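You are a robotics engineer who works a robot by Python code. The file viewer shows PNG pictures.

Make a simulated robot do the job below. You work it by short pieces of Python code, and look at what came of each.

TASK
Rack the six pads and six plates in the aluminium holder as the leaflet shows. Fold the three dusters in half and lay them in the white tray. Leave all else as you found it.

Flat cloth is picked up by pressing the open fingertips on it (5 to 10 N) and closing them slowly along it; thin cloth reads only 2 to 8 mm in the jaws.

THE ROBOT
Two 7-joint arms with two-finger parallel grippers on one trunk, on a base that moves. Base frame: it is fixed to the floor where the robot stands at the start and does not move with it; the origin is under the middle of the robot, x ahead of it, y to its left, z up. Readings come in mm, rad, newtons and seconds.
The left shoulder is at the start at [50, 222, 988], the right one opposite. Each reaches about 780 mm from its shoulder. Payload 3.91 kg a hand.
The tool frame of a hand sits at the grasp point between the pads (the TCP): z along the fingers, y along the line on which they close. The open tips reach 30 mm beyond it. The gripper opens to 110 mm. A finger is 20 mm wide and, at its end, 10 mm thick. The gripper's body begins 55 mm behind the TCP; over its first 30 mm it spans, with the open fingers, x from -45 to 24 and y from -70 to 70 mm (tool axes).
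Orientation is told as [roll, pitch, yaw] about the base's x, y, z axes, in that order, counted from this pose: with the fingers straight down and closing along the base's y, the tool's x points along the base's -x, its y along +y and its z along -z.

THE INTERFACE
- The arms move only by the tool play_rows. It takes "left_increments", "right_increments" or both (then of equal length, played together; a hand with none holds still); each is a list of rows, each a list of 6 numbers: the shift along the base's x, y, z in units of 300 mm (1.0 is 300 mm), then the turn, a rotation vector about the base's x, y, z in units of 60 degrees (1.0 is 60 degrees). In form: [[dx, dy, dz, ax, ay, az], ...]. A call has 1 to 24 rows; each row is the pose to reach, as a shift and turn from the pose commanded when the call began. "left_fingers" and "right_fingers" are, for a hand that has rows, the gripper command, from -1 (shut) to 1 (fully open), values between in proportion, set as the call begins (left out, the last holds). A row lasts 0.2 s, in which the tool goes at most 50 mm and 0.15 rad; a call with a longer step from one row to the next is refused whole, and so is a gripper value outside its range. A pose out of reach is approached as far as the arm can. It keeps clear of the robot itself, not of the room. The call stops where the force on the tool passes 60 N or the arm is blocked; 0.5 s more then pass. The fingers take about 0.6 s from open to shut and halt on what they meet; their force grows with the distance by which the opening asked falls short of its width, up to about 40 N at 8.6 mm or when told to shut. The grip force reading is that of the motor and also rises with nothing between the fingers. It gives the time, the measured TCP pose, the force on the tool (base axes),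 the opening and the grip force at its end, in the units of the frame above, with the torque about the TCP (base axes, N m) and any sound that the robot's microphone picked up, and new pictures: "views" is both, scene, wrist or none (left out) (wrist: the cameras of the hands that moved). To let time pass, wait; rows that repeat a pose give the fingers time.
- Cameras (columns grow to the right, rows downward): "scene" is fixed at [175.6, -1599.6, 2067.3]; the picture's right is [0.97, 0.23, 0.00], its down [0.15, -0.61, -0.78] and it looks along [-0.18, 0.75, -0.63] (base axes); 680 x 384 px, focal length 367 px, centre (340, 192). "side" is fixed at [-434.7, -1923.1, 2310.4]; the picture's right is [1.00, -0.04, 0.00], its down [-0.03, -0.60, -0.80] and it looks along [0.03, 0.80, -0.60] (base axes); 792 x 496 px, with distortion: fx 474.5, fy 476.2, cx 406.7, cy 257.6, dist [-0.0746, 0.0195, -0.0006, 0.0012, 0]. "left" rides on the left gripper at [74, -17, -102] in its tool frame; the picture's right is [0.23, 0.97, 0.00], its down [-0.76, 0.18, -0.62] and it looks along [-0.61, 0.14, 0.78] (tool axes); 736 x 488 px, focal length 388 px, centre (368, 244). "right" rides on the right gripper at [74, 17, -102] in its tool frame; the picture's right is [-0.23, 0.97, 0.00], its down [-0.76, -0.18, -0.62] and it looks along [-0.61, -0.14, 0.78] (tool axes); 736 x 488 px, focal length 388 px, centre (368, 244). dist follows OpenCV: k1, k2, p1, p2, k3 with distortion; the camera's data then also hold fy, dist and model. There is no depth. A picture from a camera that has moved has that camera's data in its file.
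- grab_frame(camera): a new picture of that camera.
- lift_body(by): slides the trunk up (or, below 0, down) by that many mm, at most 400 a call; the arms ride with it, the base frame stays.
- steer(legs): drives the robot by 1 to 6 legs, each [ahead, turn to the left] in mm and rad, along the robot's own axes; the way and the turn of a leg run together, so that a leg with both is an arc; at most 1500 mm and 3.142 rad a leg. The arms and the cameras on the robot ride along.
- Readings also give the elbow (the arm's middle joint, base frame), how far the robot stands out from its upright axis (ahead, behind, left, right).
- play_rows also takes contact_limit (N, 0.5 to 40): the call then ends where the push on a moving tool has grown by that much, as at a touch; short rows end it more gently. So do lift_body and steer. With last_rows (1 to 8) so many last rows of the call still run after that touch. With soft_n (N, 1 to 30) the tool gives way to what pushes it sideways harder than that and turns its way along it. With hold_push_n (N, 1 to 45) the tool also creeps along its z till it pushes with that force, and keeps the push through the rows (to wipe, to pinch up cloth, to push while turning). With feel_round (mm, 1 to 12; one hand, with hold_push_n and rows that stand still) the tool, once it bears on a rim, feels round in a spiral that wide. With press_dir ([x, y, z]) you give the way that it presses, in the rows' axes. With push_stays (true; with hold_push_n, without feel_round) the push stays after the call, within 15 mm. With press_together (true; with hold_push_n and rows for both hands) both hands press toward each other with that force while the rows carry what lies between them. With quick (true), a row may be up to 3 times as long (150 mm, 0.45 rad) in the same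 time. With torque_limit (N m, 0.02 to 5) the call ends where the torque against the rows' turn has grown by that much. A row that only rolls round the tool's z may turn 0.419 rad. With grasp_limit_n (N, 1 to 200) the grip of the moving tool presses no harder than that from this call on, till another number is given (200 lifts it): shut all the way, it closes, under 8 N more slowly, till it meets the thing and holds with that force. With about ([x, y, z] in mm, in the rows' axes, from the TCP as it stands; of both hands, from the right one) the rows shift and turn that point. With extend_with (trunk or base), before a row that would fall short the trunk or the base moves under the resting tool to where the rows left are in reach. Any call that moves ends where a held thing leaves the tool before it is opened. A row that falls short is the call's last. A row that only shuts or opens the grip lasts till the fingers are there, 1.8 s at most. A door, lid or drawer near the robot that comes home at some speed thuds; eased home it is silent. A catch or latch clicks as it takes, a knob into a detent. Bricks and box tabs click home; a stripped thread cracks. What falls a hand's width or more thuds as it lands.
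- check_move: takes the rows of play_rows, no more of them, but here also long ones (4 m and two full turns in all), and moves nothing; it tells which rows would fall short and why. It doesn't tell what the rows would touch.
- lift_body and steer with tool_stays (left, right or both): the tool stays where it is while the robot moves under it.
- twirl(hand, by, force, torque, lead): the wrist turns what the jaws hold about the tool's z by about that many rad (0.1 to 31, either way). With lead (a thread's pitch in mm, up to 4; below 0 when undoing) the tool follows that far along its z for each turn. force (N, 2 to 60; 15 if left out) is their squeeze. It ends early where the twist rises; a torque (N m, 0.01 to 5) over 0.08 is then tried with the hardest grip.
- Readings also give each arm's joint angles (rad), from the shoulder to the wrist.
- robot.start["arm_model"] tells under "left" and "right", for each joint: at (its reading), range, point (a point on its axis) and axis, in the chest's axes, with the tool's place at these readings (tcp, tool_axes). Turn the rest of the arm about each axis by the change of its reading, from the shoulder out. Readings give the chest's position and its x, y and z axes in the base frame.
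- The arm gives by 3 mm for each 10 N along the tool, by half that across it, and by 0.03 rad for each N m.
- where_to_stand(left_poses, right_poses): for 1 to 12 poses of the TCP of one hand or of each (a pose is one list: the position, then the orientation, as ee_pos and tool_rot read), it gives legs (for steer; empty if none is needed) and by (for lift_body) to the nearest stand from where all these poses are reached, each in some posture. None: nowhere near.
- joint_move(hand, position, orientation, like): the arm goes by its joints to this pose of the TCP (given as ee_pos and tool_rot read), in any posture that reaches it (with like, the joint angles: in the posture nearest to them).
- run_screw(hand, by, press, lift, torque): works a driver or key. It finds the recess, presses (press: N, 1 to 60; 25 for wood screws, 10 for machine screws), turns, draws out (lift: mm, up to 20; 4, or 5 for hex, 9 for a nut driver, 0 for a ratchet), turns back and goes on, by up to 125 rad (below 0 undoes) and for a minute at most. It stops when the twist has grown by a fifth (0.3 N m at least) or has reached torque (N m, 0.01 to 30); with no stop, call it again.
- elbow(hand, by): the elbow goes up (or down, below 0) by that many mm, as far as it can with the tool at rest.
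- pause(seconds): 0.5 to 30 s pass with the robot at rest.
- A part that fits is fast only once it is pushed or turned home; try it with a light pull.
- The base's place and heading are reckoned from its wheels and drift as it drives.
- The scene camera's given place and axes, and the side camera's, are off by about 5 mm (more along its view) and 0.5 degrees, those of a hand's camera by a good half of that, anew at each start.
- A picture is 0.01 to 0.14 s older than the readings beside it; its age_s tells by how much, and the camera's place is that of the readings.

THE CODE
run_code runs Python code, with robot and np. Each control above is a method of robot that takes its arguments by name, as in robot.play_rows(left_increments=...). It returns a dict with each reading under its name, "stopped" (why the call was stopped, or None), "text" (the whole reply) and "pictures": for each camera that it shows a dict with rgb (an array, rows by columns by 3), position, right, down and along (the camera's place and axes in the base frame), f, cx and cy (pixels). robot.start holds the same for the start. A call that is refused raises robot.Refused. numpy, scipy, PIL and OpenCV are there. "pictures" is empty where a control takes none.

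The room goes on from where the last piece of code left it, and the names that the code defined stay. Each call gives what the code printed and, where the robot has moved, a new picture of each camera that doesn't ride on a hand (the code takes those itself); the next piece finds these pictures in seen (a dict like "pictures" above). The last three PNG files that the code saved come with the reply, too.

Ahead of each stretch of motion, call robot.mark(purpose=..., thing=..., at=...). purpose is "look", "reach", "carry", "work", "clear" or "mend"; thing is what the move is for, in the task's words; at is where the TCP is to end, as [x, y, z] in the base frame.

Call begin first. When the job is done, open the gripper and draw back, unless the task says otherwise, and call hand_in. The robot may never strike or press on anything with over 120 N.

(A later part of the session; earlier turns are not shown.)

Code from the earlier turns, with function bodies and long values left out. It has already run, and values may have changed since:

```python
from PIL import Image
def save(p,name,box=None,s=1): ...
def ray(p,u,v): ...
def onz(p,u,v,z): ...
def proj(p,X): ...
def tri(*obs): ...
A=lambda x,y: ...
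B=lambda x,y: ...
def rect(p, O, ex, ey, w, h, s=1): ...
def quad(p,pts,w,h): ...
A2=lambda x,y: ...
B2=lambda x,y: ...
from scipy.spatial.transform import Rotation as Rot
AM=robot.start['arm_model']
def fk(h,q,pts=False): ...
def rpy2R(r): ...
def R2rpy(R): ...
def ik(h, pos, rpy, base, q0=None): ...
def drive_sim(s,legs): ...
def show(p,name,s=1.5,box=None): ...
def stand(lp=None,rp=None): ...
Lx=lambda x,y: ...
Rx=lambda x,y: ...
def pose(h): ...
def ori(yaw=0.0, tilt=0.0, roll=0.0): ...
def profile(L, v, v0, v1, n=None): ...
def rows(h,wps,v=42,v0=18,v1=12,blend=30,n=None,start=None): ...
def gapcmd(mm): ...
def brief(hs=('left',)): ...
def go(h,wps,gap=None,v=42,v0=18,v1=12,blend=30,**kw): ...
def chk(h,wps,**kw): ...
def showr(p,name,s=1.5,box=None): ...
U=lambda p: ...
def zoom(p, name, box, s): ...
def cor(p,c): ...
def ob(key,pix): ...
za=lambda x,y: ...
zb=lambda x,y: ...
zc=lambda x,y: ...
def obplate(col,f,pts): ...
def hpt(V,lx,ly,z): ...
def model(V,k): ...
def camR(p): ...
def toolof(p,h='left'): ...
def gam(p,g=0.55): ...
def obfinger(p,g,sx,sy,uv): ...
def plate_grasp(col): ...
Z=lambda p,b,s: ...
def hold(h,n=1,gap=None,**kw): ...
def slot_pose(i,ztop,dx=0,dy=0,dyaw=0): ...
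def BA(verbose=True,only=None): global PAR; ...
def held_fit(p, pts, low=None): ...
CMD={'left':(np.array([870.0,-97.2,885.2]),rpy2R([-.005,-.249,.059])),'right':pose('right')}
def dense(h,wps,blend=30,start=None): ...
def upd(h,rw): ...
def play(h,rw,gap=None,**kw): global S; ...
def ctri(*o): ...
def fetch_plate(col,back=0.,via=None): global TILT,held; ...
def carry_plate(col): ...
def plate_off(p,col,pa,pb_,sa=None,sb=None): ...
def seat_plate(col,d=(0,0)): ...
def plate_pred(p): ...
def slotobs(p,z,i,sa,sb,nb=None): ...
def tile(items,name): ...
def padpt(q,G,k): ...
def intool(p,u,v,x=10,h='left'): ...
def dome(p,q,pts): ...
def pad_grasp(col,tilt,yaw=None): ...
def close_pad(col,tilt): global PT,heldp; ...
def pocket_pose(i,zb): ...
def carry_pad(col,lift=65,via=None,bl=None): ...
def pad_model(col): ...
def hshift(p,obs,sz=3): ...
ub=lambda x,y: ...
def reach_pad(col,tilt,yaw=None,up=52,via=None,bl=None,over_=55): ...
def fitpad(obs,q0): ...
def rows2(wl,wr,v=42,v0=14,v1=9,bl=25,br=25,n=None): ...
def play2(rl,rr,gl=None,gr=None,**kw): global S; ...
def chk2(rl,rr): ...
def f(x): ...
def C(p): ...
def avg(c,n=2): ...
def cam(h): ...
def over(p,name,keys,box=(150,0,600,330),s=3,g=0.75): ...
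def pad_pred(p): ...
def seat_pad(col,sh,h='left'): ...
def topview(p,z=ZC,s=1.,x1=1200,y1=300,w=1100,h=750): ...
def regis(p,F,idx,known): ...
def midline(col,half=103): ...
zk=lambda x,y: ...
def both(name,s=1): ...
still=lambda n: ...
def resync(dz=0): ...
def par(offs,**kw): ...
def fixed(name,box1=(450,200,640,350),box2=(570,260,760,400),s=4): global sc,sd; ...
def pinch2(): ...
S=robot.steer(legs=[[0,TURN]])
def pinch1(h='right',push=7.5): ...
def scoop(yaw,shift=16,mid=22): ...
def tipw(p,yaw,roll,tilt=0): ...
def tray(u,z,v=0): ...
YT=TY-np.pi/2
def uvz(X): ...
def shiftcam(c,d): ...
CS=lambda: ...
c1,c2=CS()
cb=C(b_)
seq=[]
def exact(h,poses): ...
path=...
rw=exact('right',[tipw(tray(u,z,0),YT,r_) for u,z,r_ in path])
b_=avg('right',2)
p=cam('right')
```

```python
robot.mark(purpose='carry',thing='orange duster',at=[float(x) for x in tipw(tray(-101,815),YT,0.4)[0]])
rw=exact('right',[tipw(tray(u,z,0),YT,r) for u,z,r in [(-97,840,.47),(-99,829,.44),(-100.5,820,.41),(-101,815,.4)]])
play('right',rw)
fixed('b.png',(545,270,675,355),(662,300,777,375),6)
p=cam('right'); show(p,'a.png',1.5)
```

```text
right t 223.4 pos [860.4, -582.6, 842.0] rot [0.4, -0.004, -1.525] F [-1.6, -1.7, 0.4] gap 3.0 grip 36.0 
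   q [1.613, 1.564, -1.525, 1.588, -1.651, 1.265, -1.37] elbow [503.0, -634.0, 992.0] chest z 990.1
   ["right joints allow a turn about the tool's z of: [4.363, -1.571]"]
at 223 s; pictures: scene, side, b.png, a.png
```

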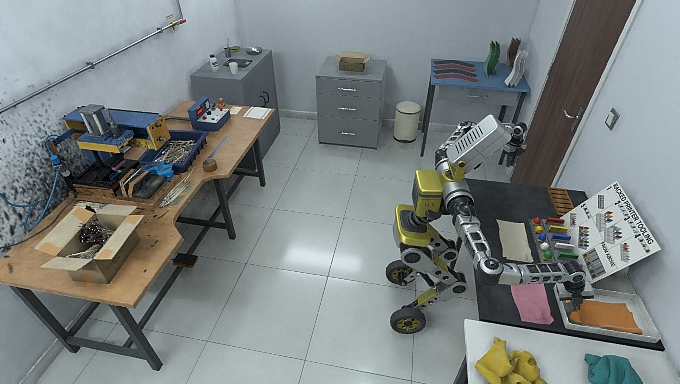

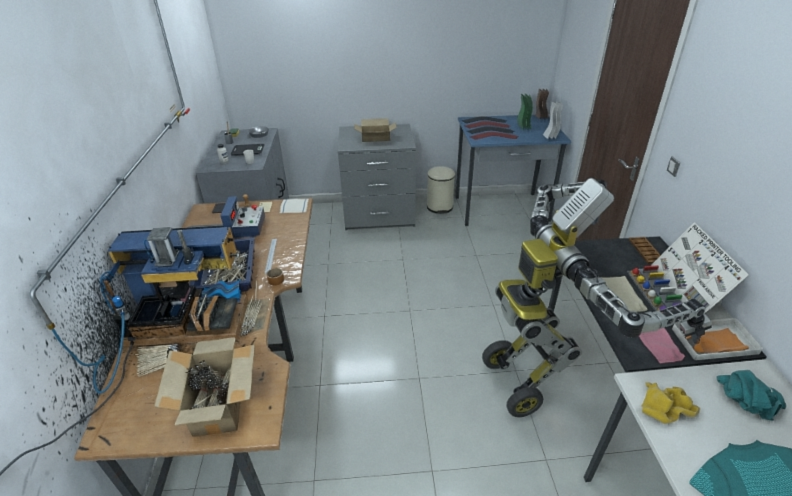

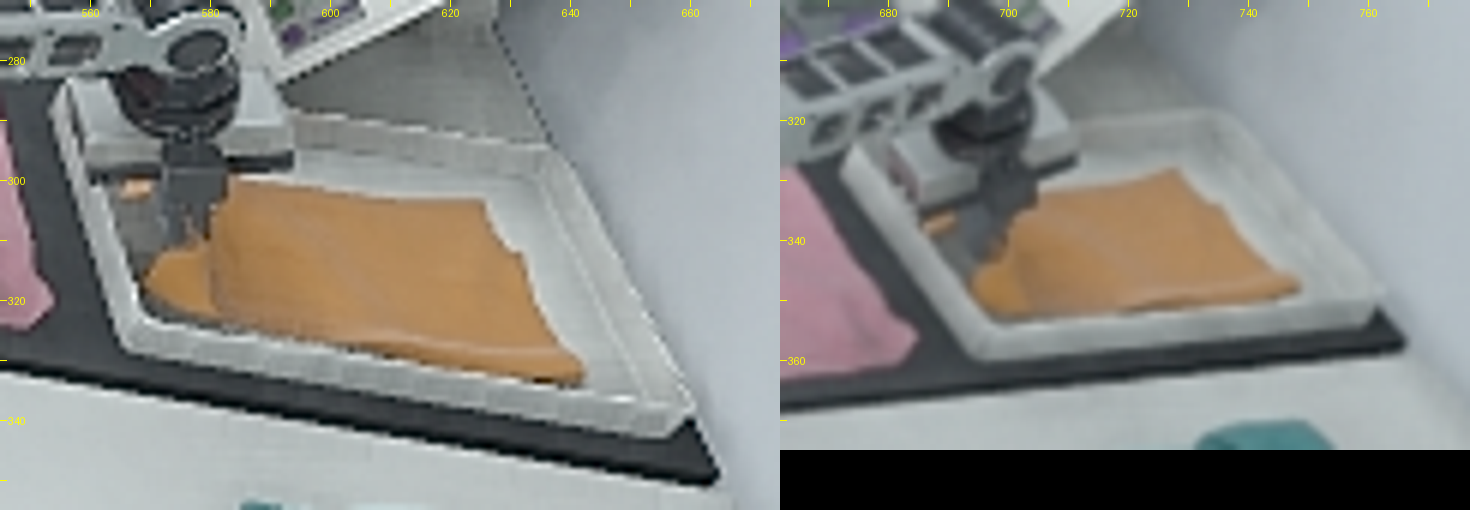

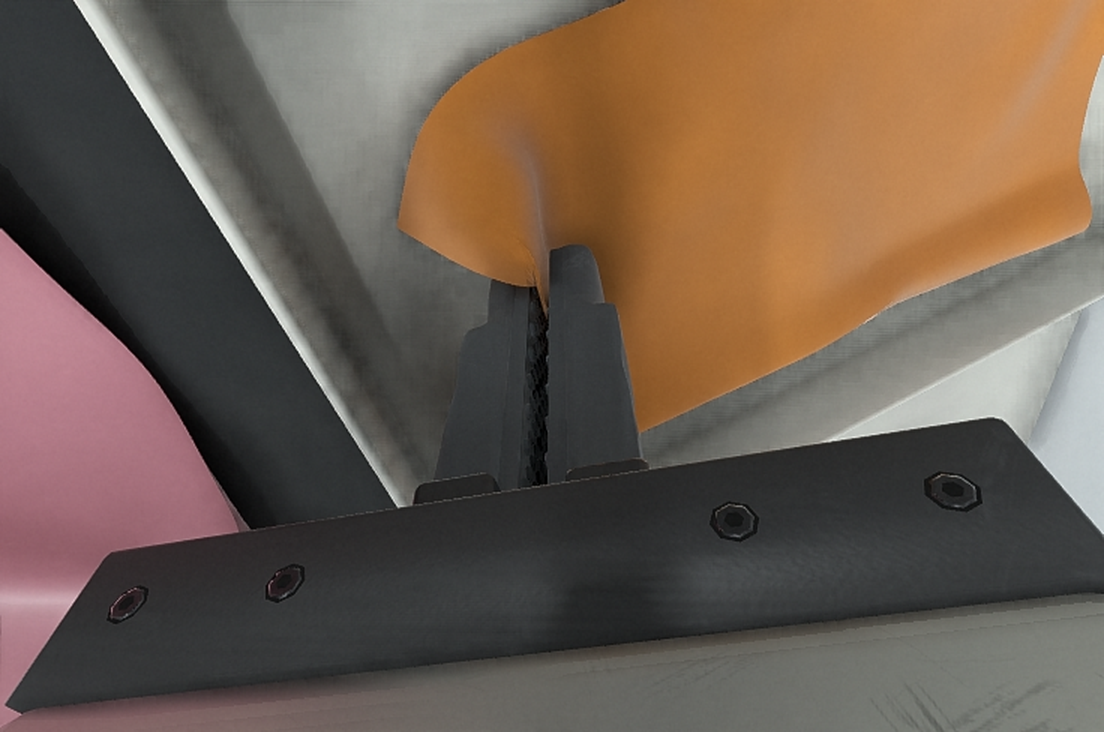

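```python
robot.mark(purpose='clear',thing='orange duster',at=[float(x) for x in tipw(tray(-112,865),YT,0.3)[0]])
rw=exact('right',[tipw(tray(u,z,0),YT,r) for u,z,r in [(-101,815,.4),(-101.5,815.5,.4),(-103,818,.39),(-107,828,.37),(-111,846,.34),(-113,865,.3)]])
play('right',rw,24)
fixed('b.png',(545,270,675,355),(662,300,777,375),6)
p=cam('right'); show(p,'a.png',1.5)
```

```text
right t 225.3 pos [850.2, -583.5, 893.7] rot [0.3, 0.0, -1.525] F [-1.5, -0.4, -1.1] gap 23.9 grip 0.0 
   q [1.693, 1.503, -1.419, 1.513, -1.63, 1.548, -1.398] elbow [519.0, -628.0, 998.0] chest z 990.0
   ["right joints allow a turn about the tool's z of: [4.363, -1.571]"]
at 225 s; pictures: scene, side, b.png, a.png
```

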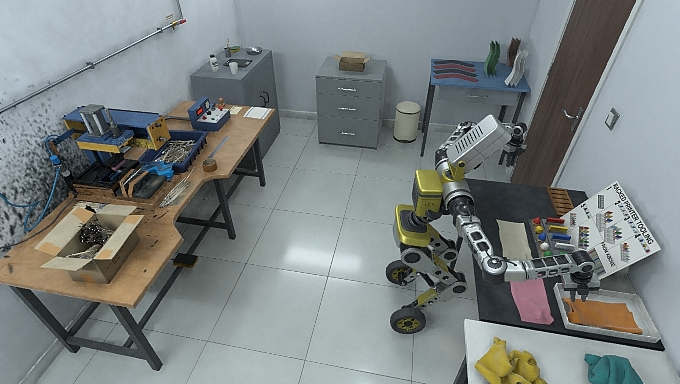

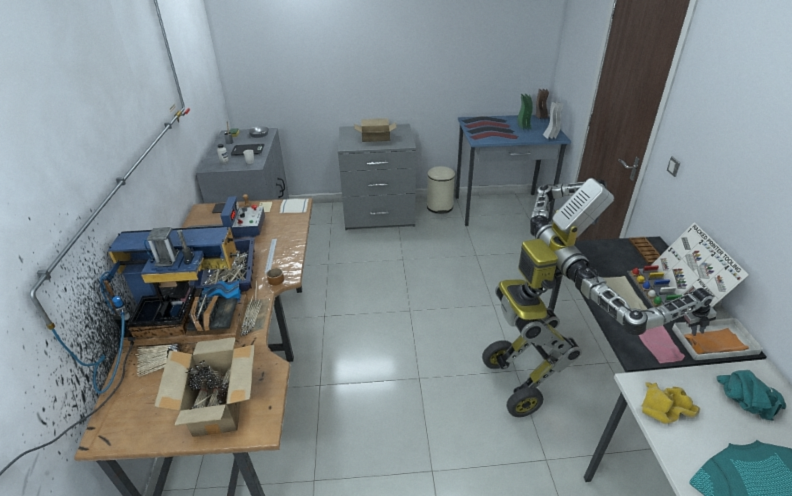

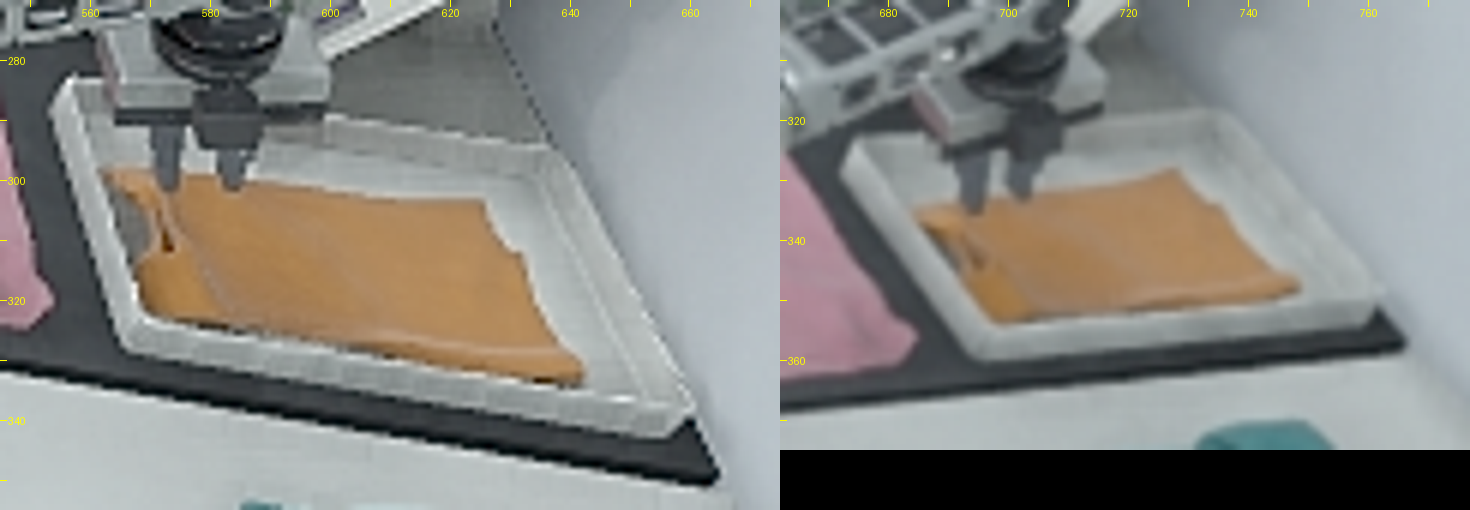

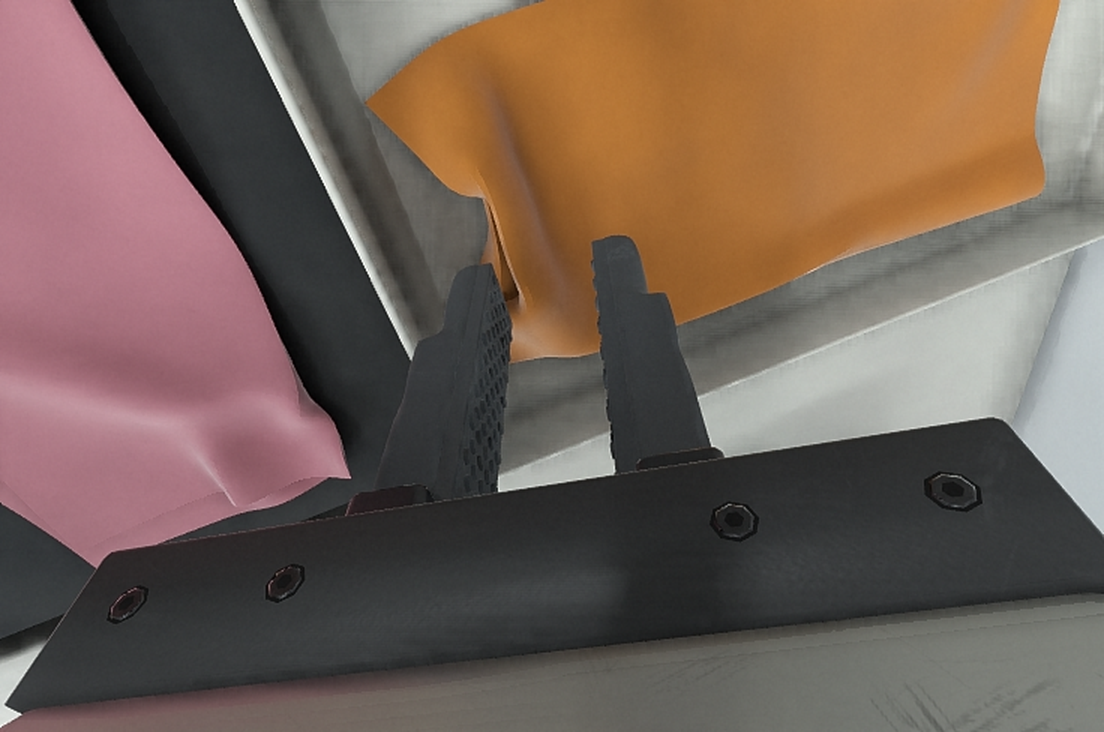

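```python
p=avg('right',3)
for uv in [(349/1.5,477/1.5),(237/1.5,506/1.5),(100/1.5,565/1.5),(330/1.5,420/1.5),(235/1.5,245/1.5)]:
    print(uv,onz(C(p),*uv,802).round(1))
for uv in [(366/1.5,103/1.5),(1043/1.5,192/1.5),(1058/1.5,5/1.5),(680/1.5,325/1.5),(440/1.5,35/1.5)]:
    print('orange',uvz(onz(C(p),*uv,806)).round(1))
show(p,'a.png',4,(220,30,460,270))
fixed('b.png',(450,250,600,384),(590,300,740,434),5)
```

```text
(232.66666666666666, 318.0) [ 768.9 -677.6  802. ]
(158.0, 337.3333333333333) [ 724.1 -672.5  802. ]
(66.66666666666667, 376.6666666666667) [ 665.9 -678.3  802. ]
(220.0, 280.0) [ 774.  -646.2  802. ]
(156.66666666666666, 163.33333333333334) [ 775.7 -570.2  802. ]
orange [-141.1   43.8  806. ]
orange [129.2 -78.6 806. ]
orange [109.2   2.4 806. ]
orange [-53.8 -74.8 806. ]
orange [-114.5   54.3  806. ]
at 225 s; pictures: a.png, b.png
```

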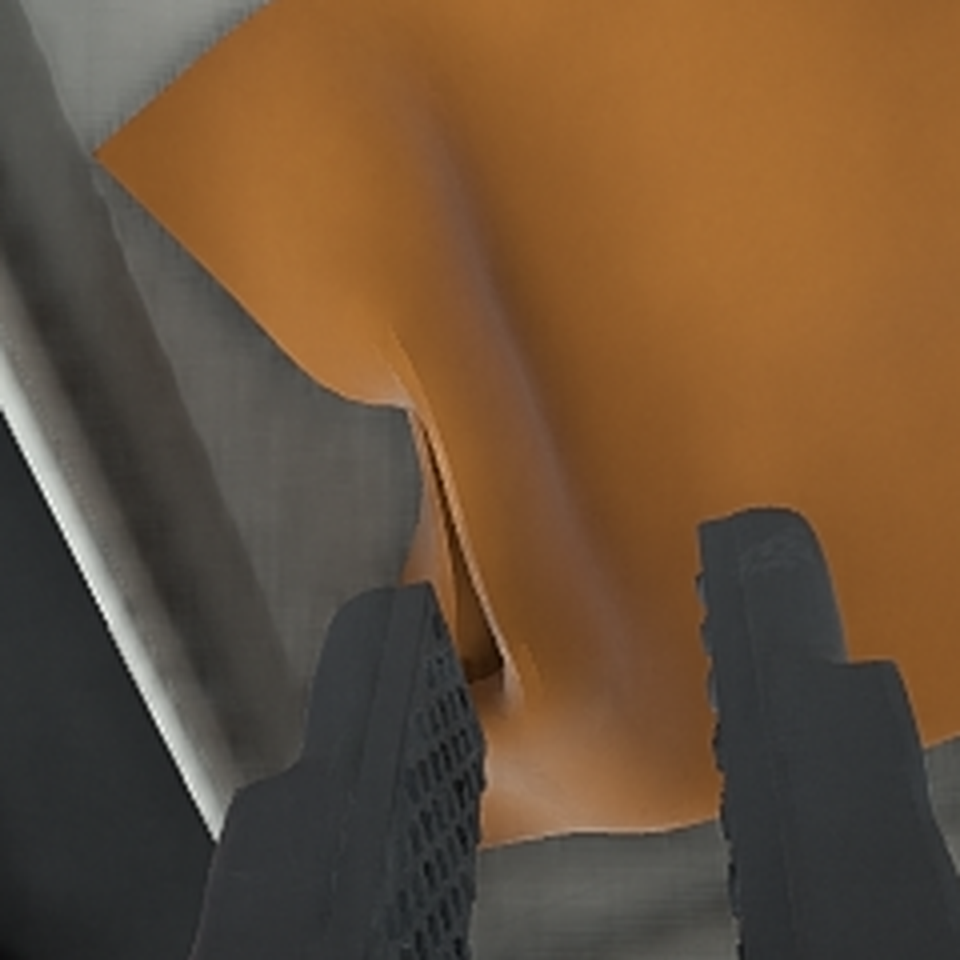

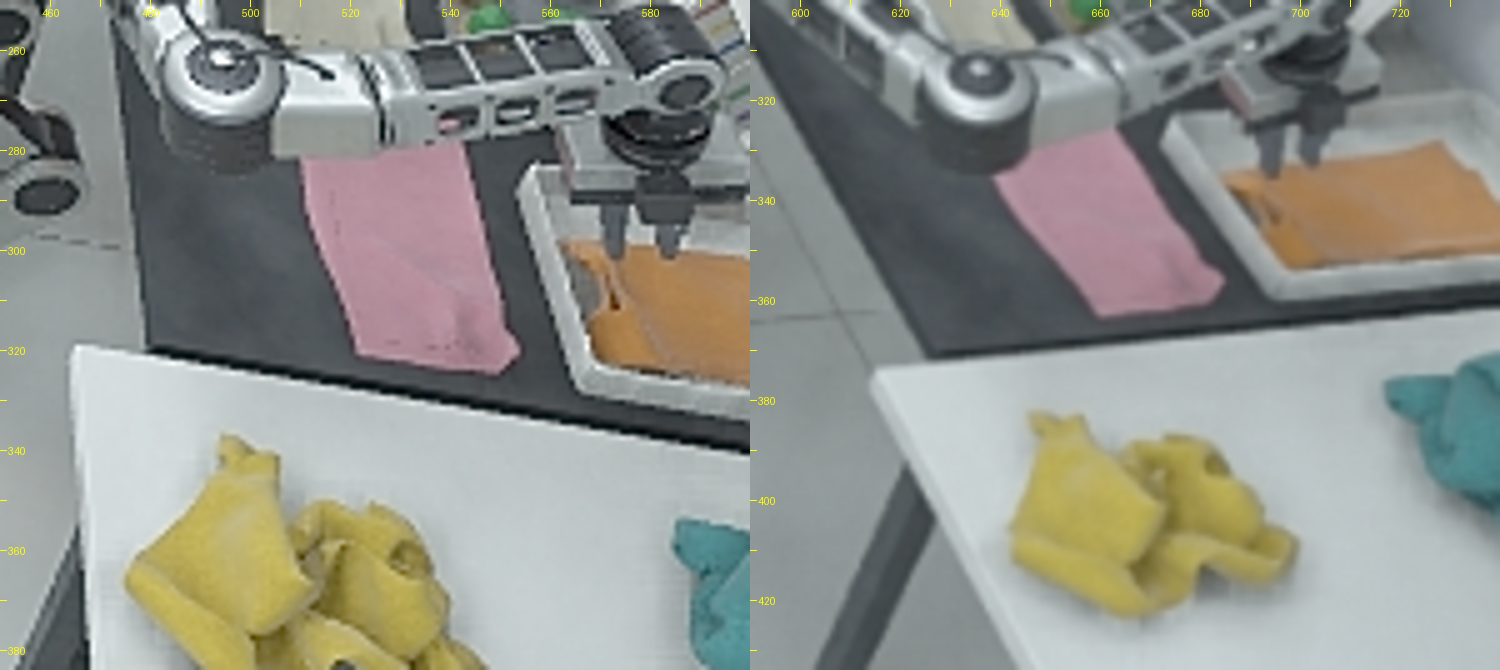

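```python
A,B=CS()
print('white corner',tri((A,465,319),(B,614.5,374.5)))
print('black corner',tri((A,479.5,318.5),(B,626,370.5)))
wps=[(np.array([830,-595,915.]),ori(-1.25,0,0.2)),(np.array([716,-660,895.]),ori(0.045,0,0.045))]
rw=rows('right',wps,42,18,12,30);print(len(rw))
print(robot.check_move(right_increments=rw)['text'][:600])
```

```text
white corner (array([ 459.7, -718.4,  789. ]), [0.1, 0.1])
black corner (array([ 513.6, -704.5,  792.8]), [0.7, 0.7])
15
right hand would fall short: row 13, 14, 15 (row 13: joint 7 at its end (1 is at the shoulder); short by 6.0 mm and 0.052 rad; another posture of the arm reaches the last pose; with extend_with the robot looks for a place from which the rows are in reach)
at 225 s; pictures: scene, side
```

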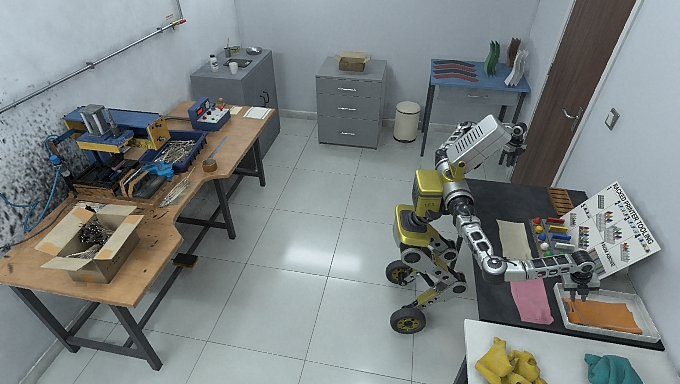

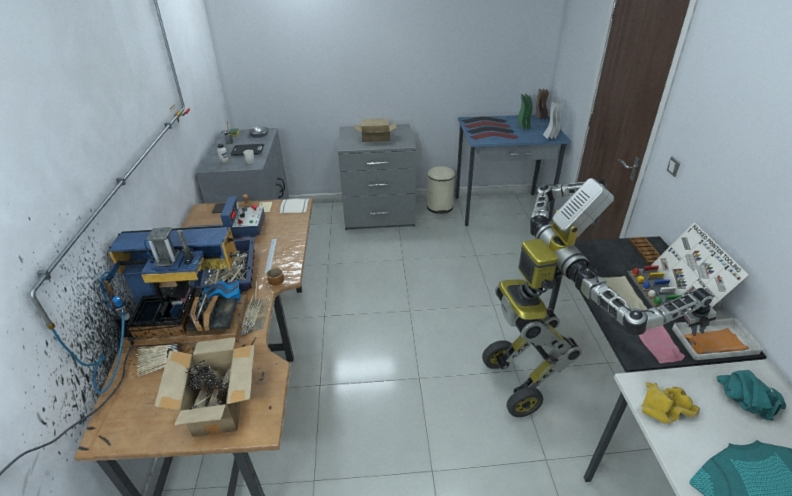

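```python
YP=-np.pi+0.045
seq=[(np.array([830,-570,918.]),ori(-1.8,0,0.2)),(np.array([715,-430,895.]),ori(YP,0,0.045)),(np.array([715,-430,830.]),ori(YP,0,0.045)),
 tipw([715,-450,850],YP,0.1),tipw([716,-490,950],YP,0.45),tipw([725,-540,1055],YP+0.2,0.8),tipw([790,-575,1098],-2.2,1.0),tipw(tray(-60,1098),YT-0.1,1.1),tipw(tray(118,1052),YT,1.15)]
print(robot.check_move(right_increments=exact('right',seq))['text'][:800])
```

```text
right hand would fall short: row 6, 7, 8 (row 6: joint 1, 3, 6 at its end (1 is at the shoulder); short by 103.0 mm and 0.419 rad; another posture of the arm reaches the last pose; with extend_with the robot looks for a place from which the rows are in reach)
at 225 s; pictures: scene, side
```

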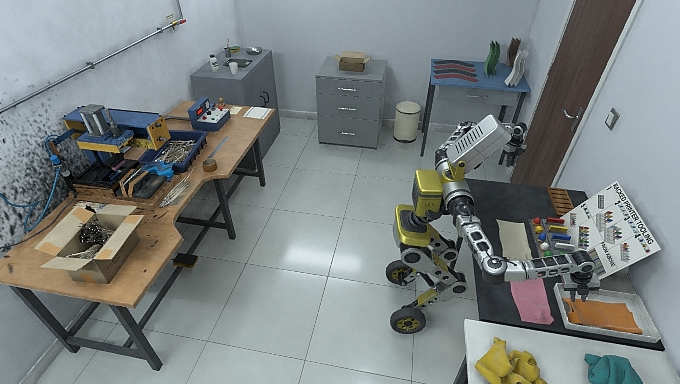

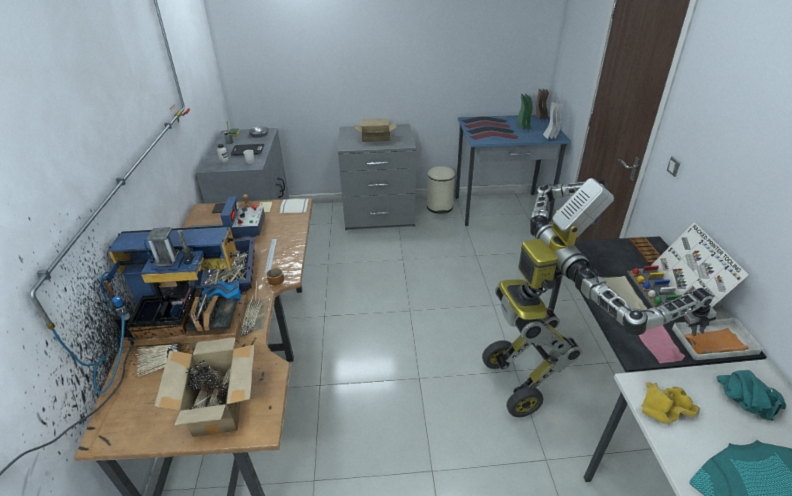

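```python
for yw in (0,-0.08,-0.15,-0.22,-0.3):
    seq=[(np.array([830,-595,915.]),ori(-1.25,0,0.2)),(np.array([716,-660,895.]),ori(yw,0,0.045)),(np.array([716,-662,830.]),ori(yw,0,0.045))]
    print(yw,robot.check_move(right_increments=exact('right',seq))['text'][:200])
pre=[(np.array([830,-570,918.]),ori(-1.8,0,0.2)),(np.array([715,-430,895.]),ori(YP,0,0.045)),(np.array([715,-430,830.]),ori(YP,0,0.045)),tipw([715,-450,850],YP,0.1)]
for mid in ([tipw([716,-490,950],YP+0.15,0.45),tipw([725,-540,1055],YP+0.8,0.85),tipw([790,-575,1098],-1.9,1.05)],
            [tipw([716,-490,950],YP+0.3,0.45),tipw([725,-540,1055],YP+1.1,0.85),tipw([790,-575,1098],-1.7,1.05)],
            [tipw([716,-490,950],YP+0.5,0.45),tipw([735,-550,1055],YP+1.3,0.85),tipw([790,-575,1098],-1.6,1.05)]):
    seq=pre+mid+[tipw(tray(-60,1098),YT,1.1),tipw(tray(118,1052),YT,1.15)]
    print(robot.check_move(right_increments=exact('right',seq))['text'][:200])
print(np.array(AM['right']['range']).round(2).tolist())
A,B=CS()
Image.fromarray(np.hstack([rect(c_,[900,-60,802],[0,-1,0],[-1,0,0],680,340,1.2) for c_ in (A,)])).save('a.png')
```

```text
0 right hand would fall short: row 2, 3 (row 2: joint 7 at its end (1 is at the shoulder); short by 12.0 mm and 0.122 rad; another posture of the arm reaches the last pose; with extend_with the robot lo
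-0.08 right hand would fall short: row 2, 3 (row 2: joint 7 at its end (1 is at the shoulder); short by 5.0 mm and 0.035 rad; another posture of the arm reaches the last pose; with extend_with the robot loo
-0.15 every row is in reach
-0.22 every row is in reach
-0.3 every row is in reach
right hand would fall short: row 6, 7, 8 (row 6: joint 1, 3, 6 at its end (1 is at the shoulder); short by 107.0 mm and 0.75 rad; another posture of the arm reaches the last pose; with extend_with the
right hand would fall short: row 5, 6, 7, 8 (row 5: joint 1, 6 at its end (1 is at the shoulder); short by 5.0 mm and 0.017 rad; another posture of the arm reaches the last pose; with extend_with the 
right hand would fall short: row 5, 6, 7 (row 5: joint 1, 6 at its end (1 is at the shoulder); short by 14.0 mm and 0.07 rad; another posture of the arm reaches the last pose; with extend_with the rob
[[-1.15, 2.97], [-0.4, 2.57], [-2.57, 2.57], [0.03, 2.51], [-2.86, 2.86], [-2.01, 2.01], [-3.0, 3.0]]
at 225 s; pictures: scene, side, a.png
```

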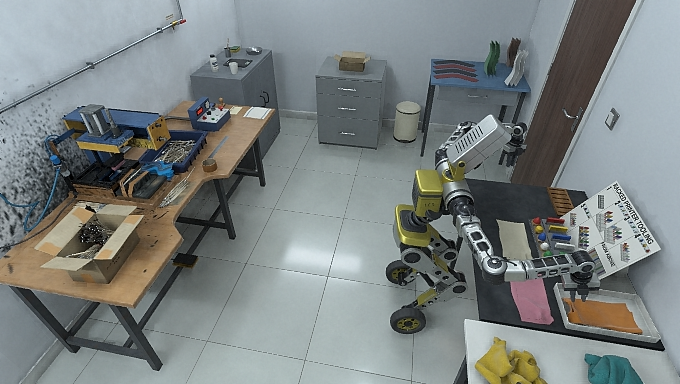

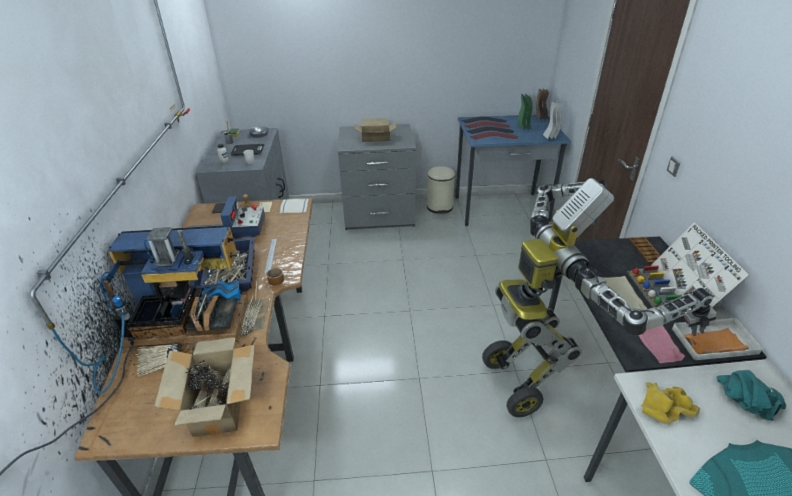

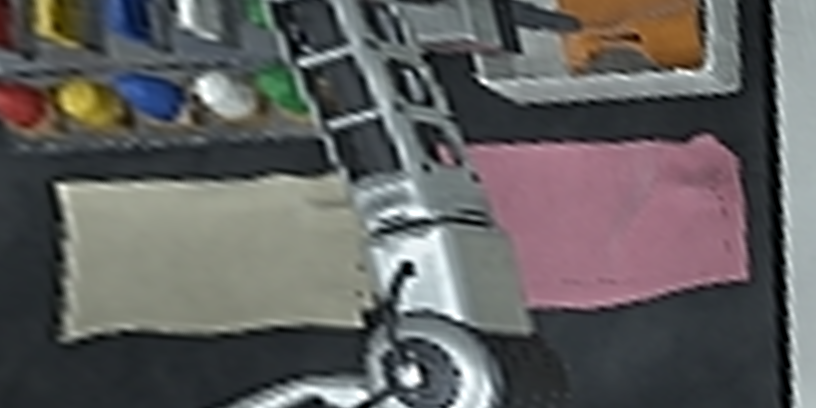

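```python
FL=np.diag([-1.,-1,1])
def orif(yaw,roll=0,tilt=0): return ori(yaw,tilt,roll)@FL
def tipf(p,yaw,roll,tilt=0):
    R=orif(yaw,roll,tilt);return (np.array(p,float)-R[:,2]*30,R)
pre=[(np.array([830,-595,915.]),ori(-1.8,0,0.2)),(np.array([716,-660,895.]),orif(0.06,0.045)),(np.array([716,-662,830.]),orif(0.06,0.045)),tipf([716,-650,850],0.06,0.1)]
for mid in ([tipf([715,-610,950],0.0,0.45),tipf([715,-560,1055],-0.4,0.85),tipf([790,-560,1098],-1.0,1.0)],
            [tipf([715,-610,950],-0.1,0.45),tipf([725,-560,1055],-0.7,0.85),tipf([790,-570,1098],-1.2,1.0)],):
    seq=pre+mid+[tipf(tray(-60,1098),YT+0.1,1.1),tipf(tray(118,1052),YT,1.15),tipf(tray(25,978),YT,.92),tipf(tray(-95,818),YT,.4)]
    rw=exact('right',seq)
    print(np.array(rw)[:,3:].round(2).tolist())
    print(robot.check_move(right_increments=rw)['text'][:300])
```

```text
[[0.01, 0.1, -0.27], [0.24, 0.27, -1.47], [0.24, 0.27, -1.47], [0.28, 0.32, -1.47], [0.55, 0.58, -1.47], [1.05, 0.74, -1.68], [1.53, 0.49, -2.05], [1.88, 0.19, -2.24], [1.99, 0.1, -2.25], [1.72, 0.09, -2.46], [1.03, 0.05, -2.82]]
every row is in reach
[[0.01, 0.1, -0.27], [0.24, 0.27, -1.47], [0.24, 0.27, -1.47], [0.28, 0.32, -1.47], [0.59, 0.56, -1.56], [1.21, 0.6, -1.92], [1.64, 0.35, -2.18], [1.88, 0.19, -2.24], [1.99, 0.1, -2.25], [1.72, 0.09, -2.46], [1.03, 0.05, -2.82]]
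every row is in reach
at 225 s; pictures: scene, side
```

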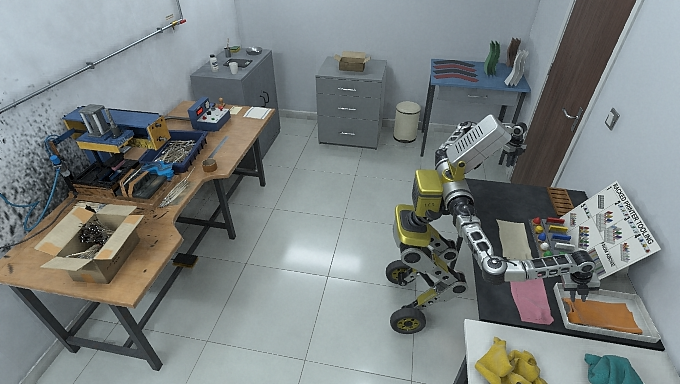

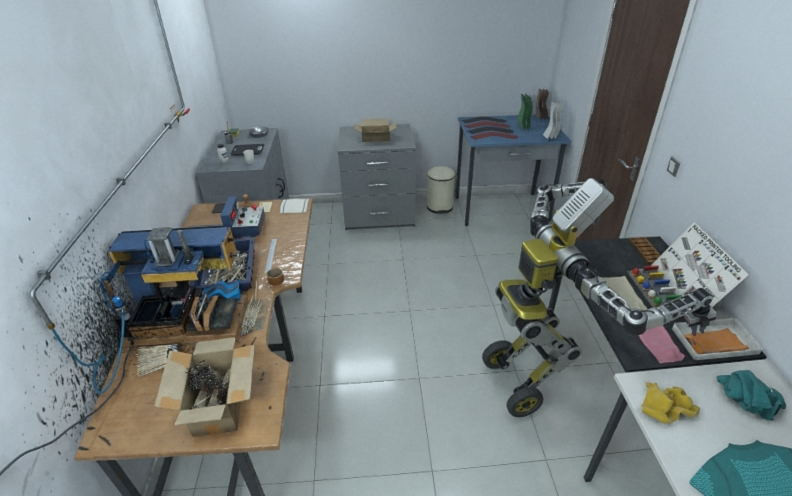

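```python
robot.mark(purpose='reach',thing='pink duster',at=[718,-660,832])
go('right',[(np.array([825,-598,912.]),ori(-1.8,0,0.2)),(np.array([718,-660,890.]),orif(0.06,0.045))],gap=40,v=45)
p=avg('right',3); show(p,'a.png',1.5)
im=rect(C(p),[820,-560,801.4],[0,-1,0],[-1,0,0],170,200,4)
def grid(im,O,s,step=20):
    from PIL import ImageDraw
    I=Image.fromarray(im);d=ImageDraw.Draw(I)
    for k in range(0,int(im.shape[1]/s),step): d.line([(k*s,0),(k*s,10)],fill=(255,255,0));d.text((k*s+2,10),str(int(O[1]-k)),fill=(255,255,0))
    for k in range(0,int(im.shape[0]/s),step): d.line([(0,k*s),(10,k*s)],fill=(255,255,0));d.text((12,k*s),str(int(O[0]-k)),fill=(255,255,0))
    return I
grid(im,[820,-560],4).save('b.png')
```

```text
right t 228.7 pos [718.2, -660.3, 889.5] rot [-0.047, -0.005, -3.081] F [0.0, 0.1, -0.6] gap 39.8 grip 0.0 
   q [1.752, 1.754, -1.421, 1.534, -1.569, 1.906, -0.061] elbow [447.0, -645.0, 988.0] chest z 991.0
   ["right joints allow a turn about the tool's z of: [2.967, -2.793]"]
at 229 s; pictures: scene, side, a.png, b.png
```

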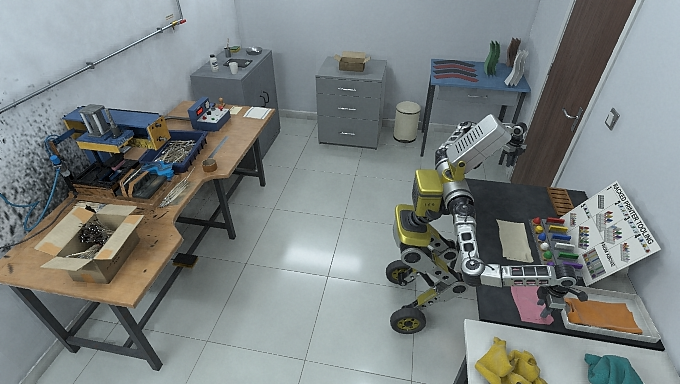

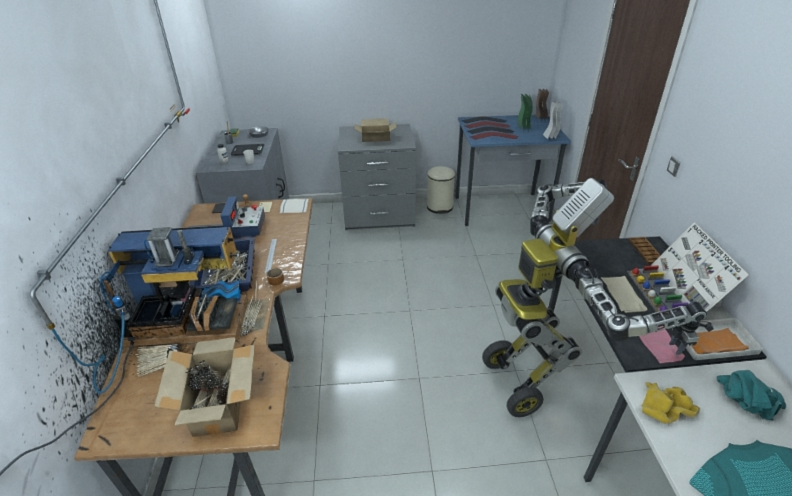

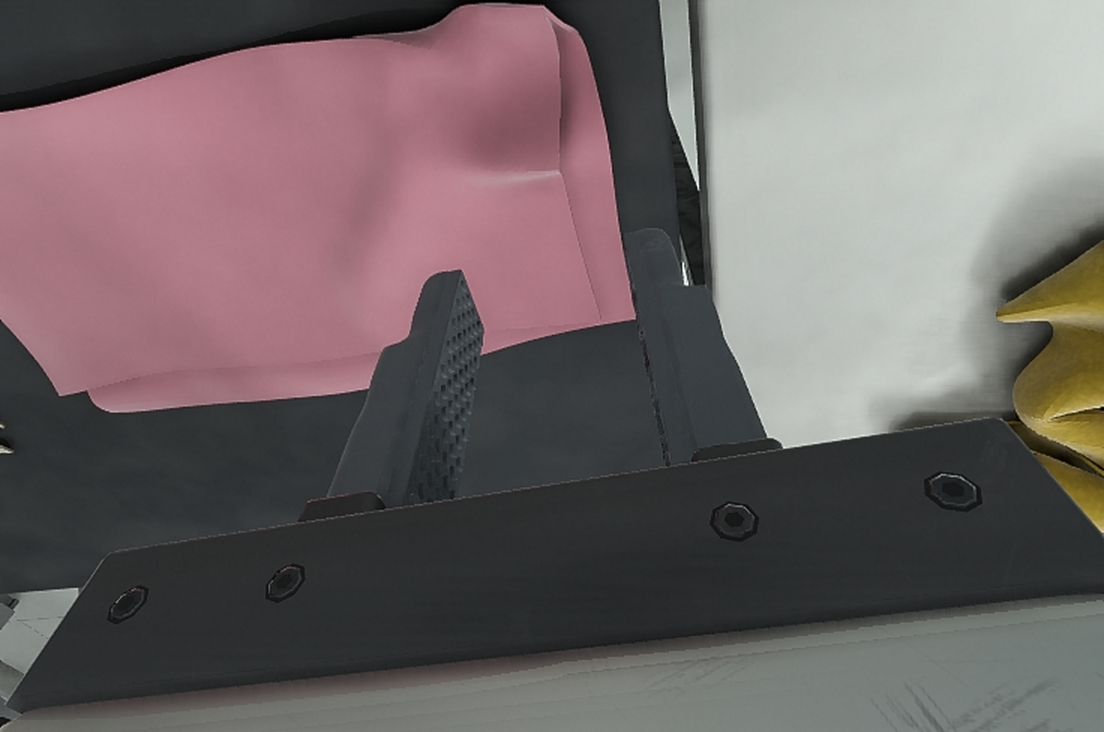

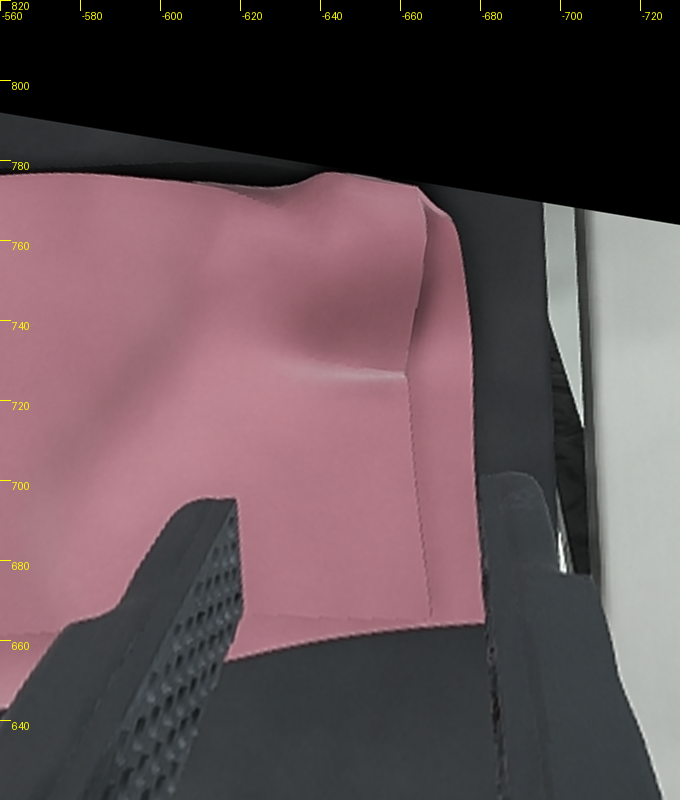

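```python
h='right'
go(h,[(np.array([714,-659.8,834.]),orif(0.05,0.045))],gap=46,v=30,v0=14,v1=6)
robot.mark(purpose='work',thing='pink duster',at=[713,-646,830])
play(h,still(3),hold_push_n=8.5)
p0_=cam(h)
dy=np.array([-np.sin(0.05),np.cos(0.05),0])
play(h,[list(dy*14*k/4/300)+[0,0,0] for k in range(1,5)],28,hold_push_n=8.5)
p1_=cam(h)
Image.fromarray(np.hstack([p0_['rgb'][40:340,200:560],p1_['rgb'][40:340,200:560]])).resize((1440,600),Image.LANCZOS).save('a.png')
```

```text
right t 230.0 pos [713.9, -660.2, 833.4] rot [-0.049, 0.004, -3.089] F [-0.6, 0.7, -1.4] gap 46.0 grip 0.0 
   q [1.67, 1.819, -1.538, 1.593, -1.543, 1.702, -0.058] elbow [429.0, -646.0, 986.0] chest z 991.0
   ["right joints allow a turn about the tool's z of: [2.967, -2.967]"]
right t 230.7 pos [714.2, -659.8, 831.1] rot [-0.04, 0.005, -3.091] F [-2.0, -0.5, 9.5] gap 46.0 grip 0.0 
   q [1.662, 1.819, -1.543, 1.597, -1.548, 1.686, -0.056] elbow [428.0, -646.0, 987.0] chest z 991.2
   ["right joints allow a turn about the tool's z of: [2.967, -2.967]"]
right t 232.0 pos [713.6, -647.2, 830.9] rot [-0.042, 0.005, -3.093] F [-0.2, -6.1, 7.4] gap 27.6 grip 0.0 
   q [1.656, 1.824, -1.538, 1.646, -1.539, 1.684, -0.007] elbow [427.0, -646.0, 987.0] chest z 991.0
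   ["right joints allow a turn about the tool's z of: [2.967, -2.967]"]
at 232 s; pictures: scene, side, a.png
```

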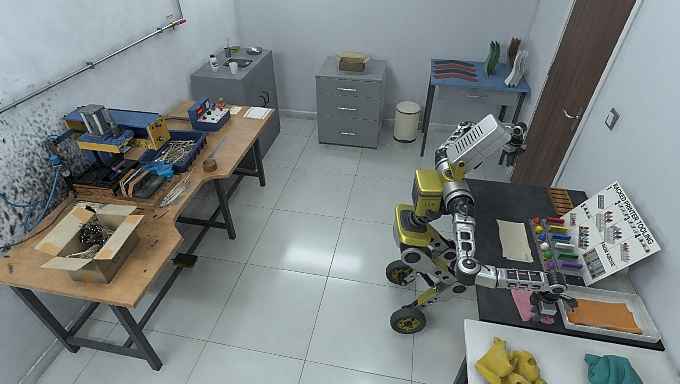

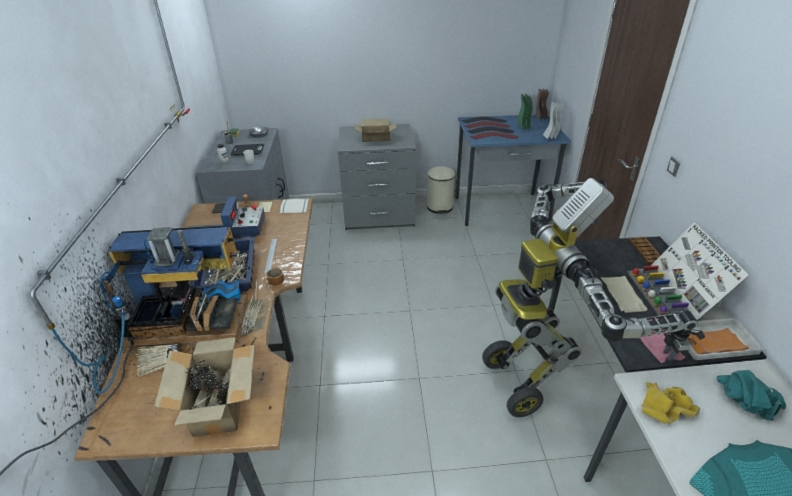

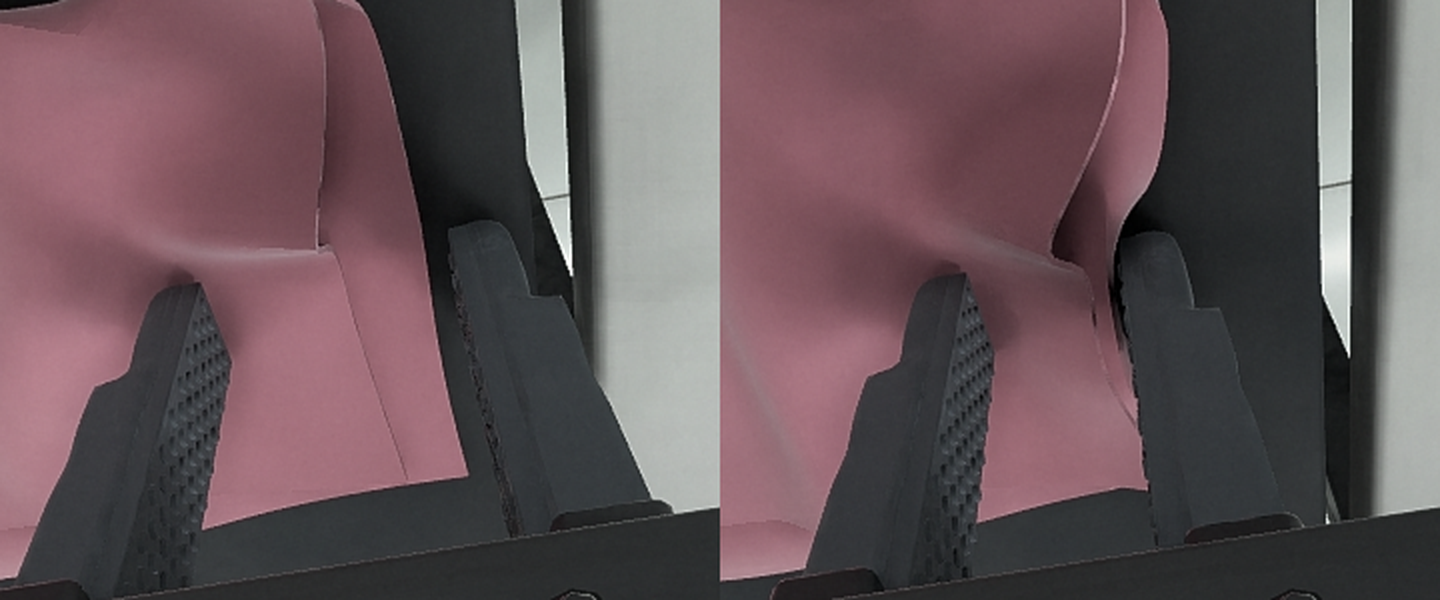

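```python
play(h,still(2),0,hold_push_n=8,grasp_limit_n=30)
p0_=cam(h)
CMD[h]=(pose(h)[0]+[0,0,-3.5],CMD[h][1])
robot.mark(purpose='carry',thing='pink duster',at=[float(x) for x in tipf(tray(-96,818),YT,0.4)[0]])
P=pose(h)[0]
go(h,[tipf([P[0]-0.5,P[1]+10,848],0.05,0.14)],v=20,v0=8,v1=10)
p1_=cam(h)
Image.fromarray(np.hstack([p0_['rgb'][40:340,200:560],p1_['rgb'][40:340,200:560]])).resize((1440,600),Image.LANCZOS).save('a.png')
fixed('b.png',(490,260,600,340),(625,300,735,380),6)
```

```text
right t 233.5 pos [713.9, -643.3, 831.3] rot [-0.051, 0.0, -3.091] F [-1.9, 3.4, 7.1] gap 3.0 grip 40.7 
   q [1.655, 1.82, -1.536, 1.648, -1.529, 1.688, -0.002] elbow [428.0, -646.0, 987.0] chest z 991.0
   ["right joints allow a turn about the tool's z of: [2.967, -2.967]"]
right t 234.6 pos [713.3, -639.7, 877.5] rot [-0.138, -0.002, -3.091] F [-0.6, 0.2, -2.7] gap 3.0 grip 40.0 
   q [1.684, 1.787, -1.412, 1.576, -1.45, 1.848, -0.014] elbow [437.0, -645.0, 989.0] chest z 991.0
   ["right joints allow a turn about the tool's z of: [2.967, -2.967]"]
at 235 s; pictures: scene, side, a.png, b.png
```

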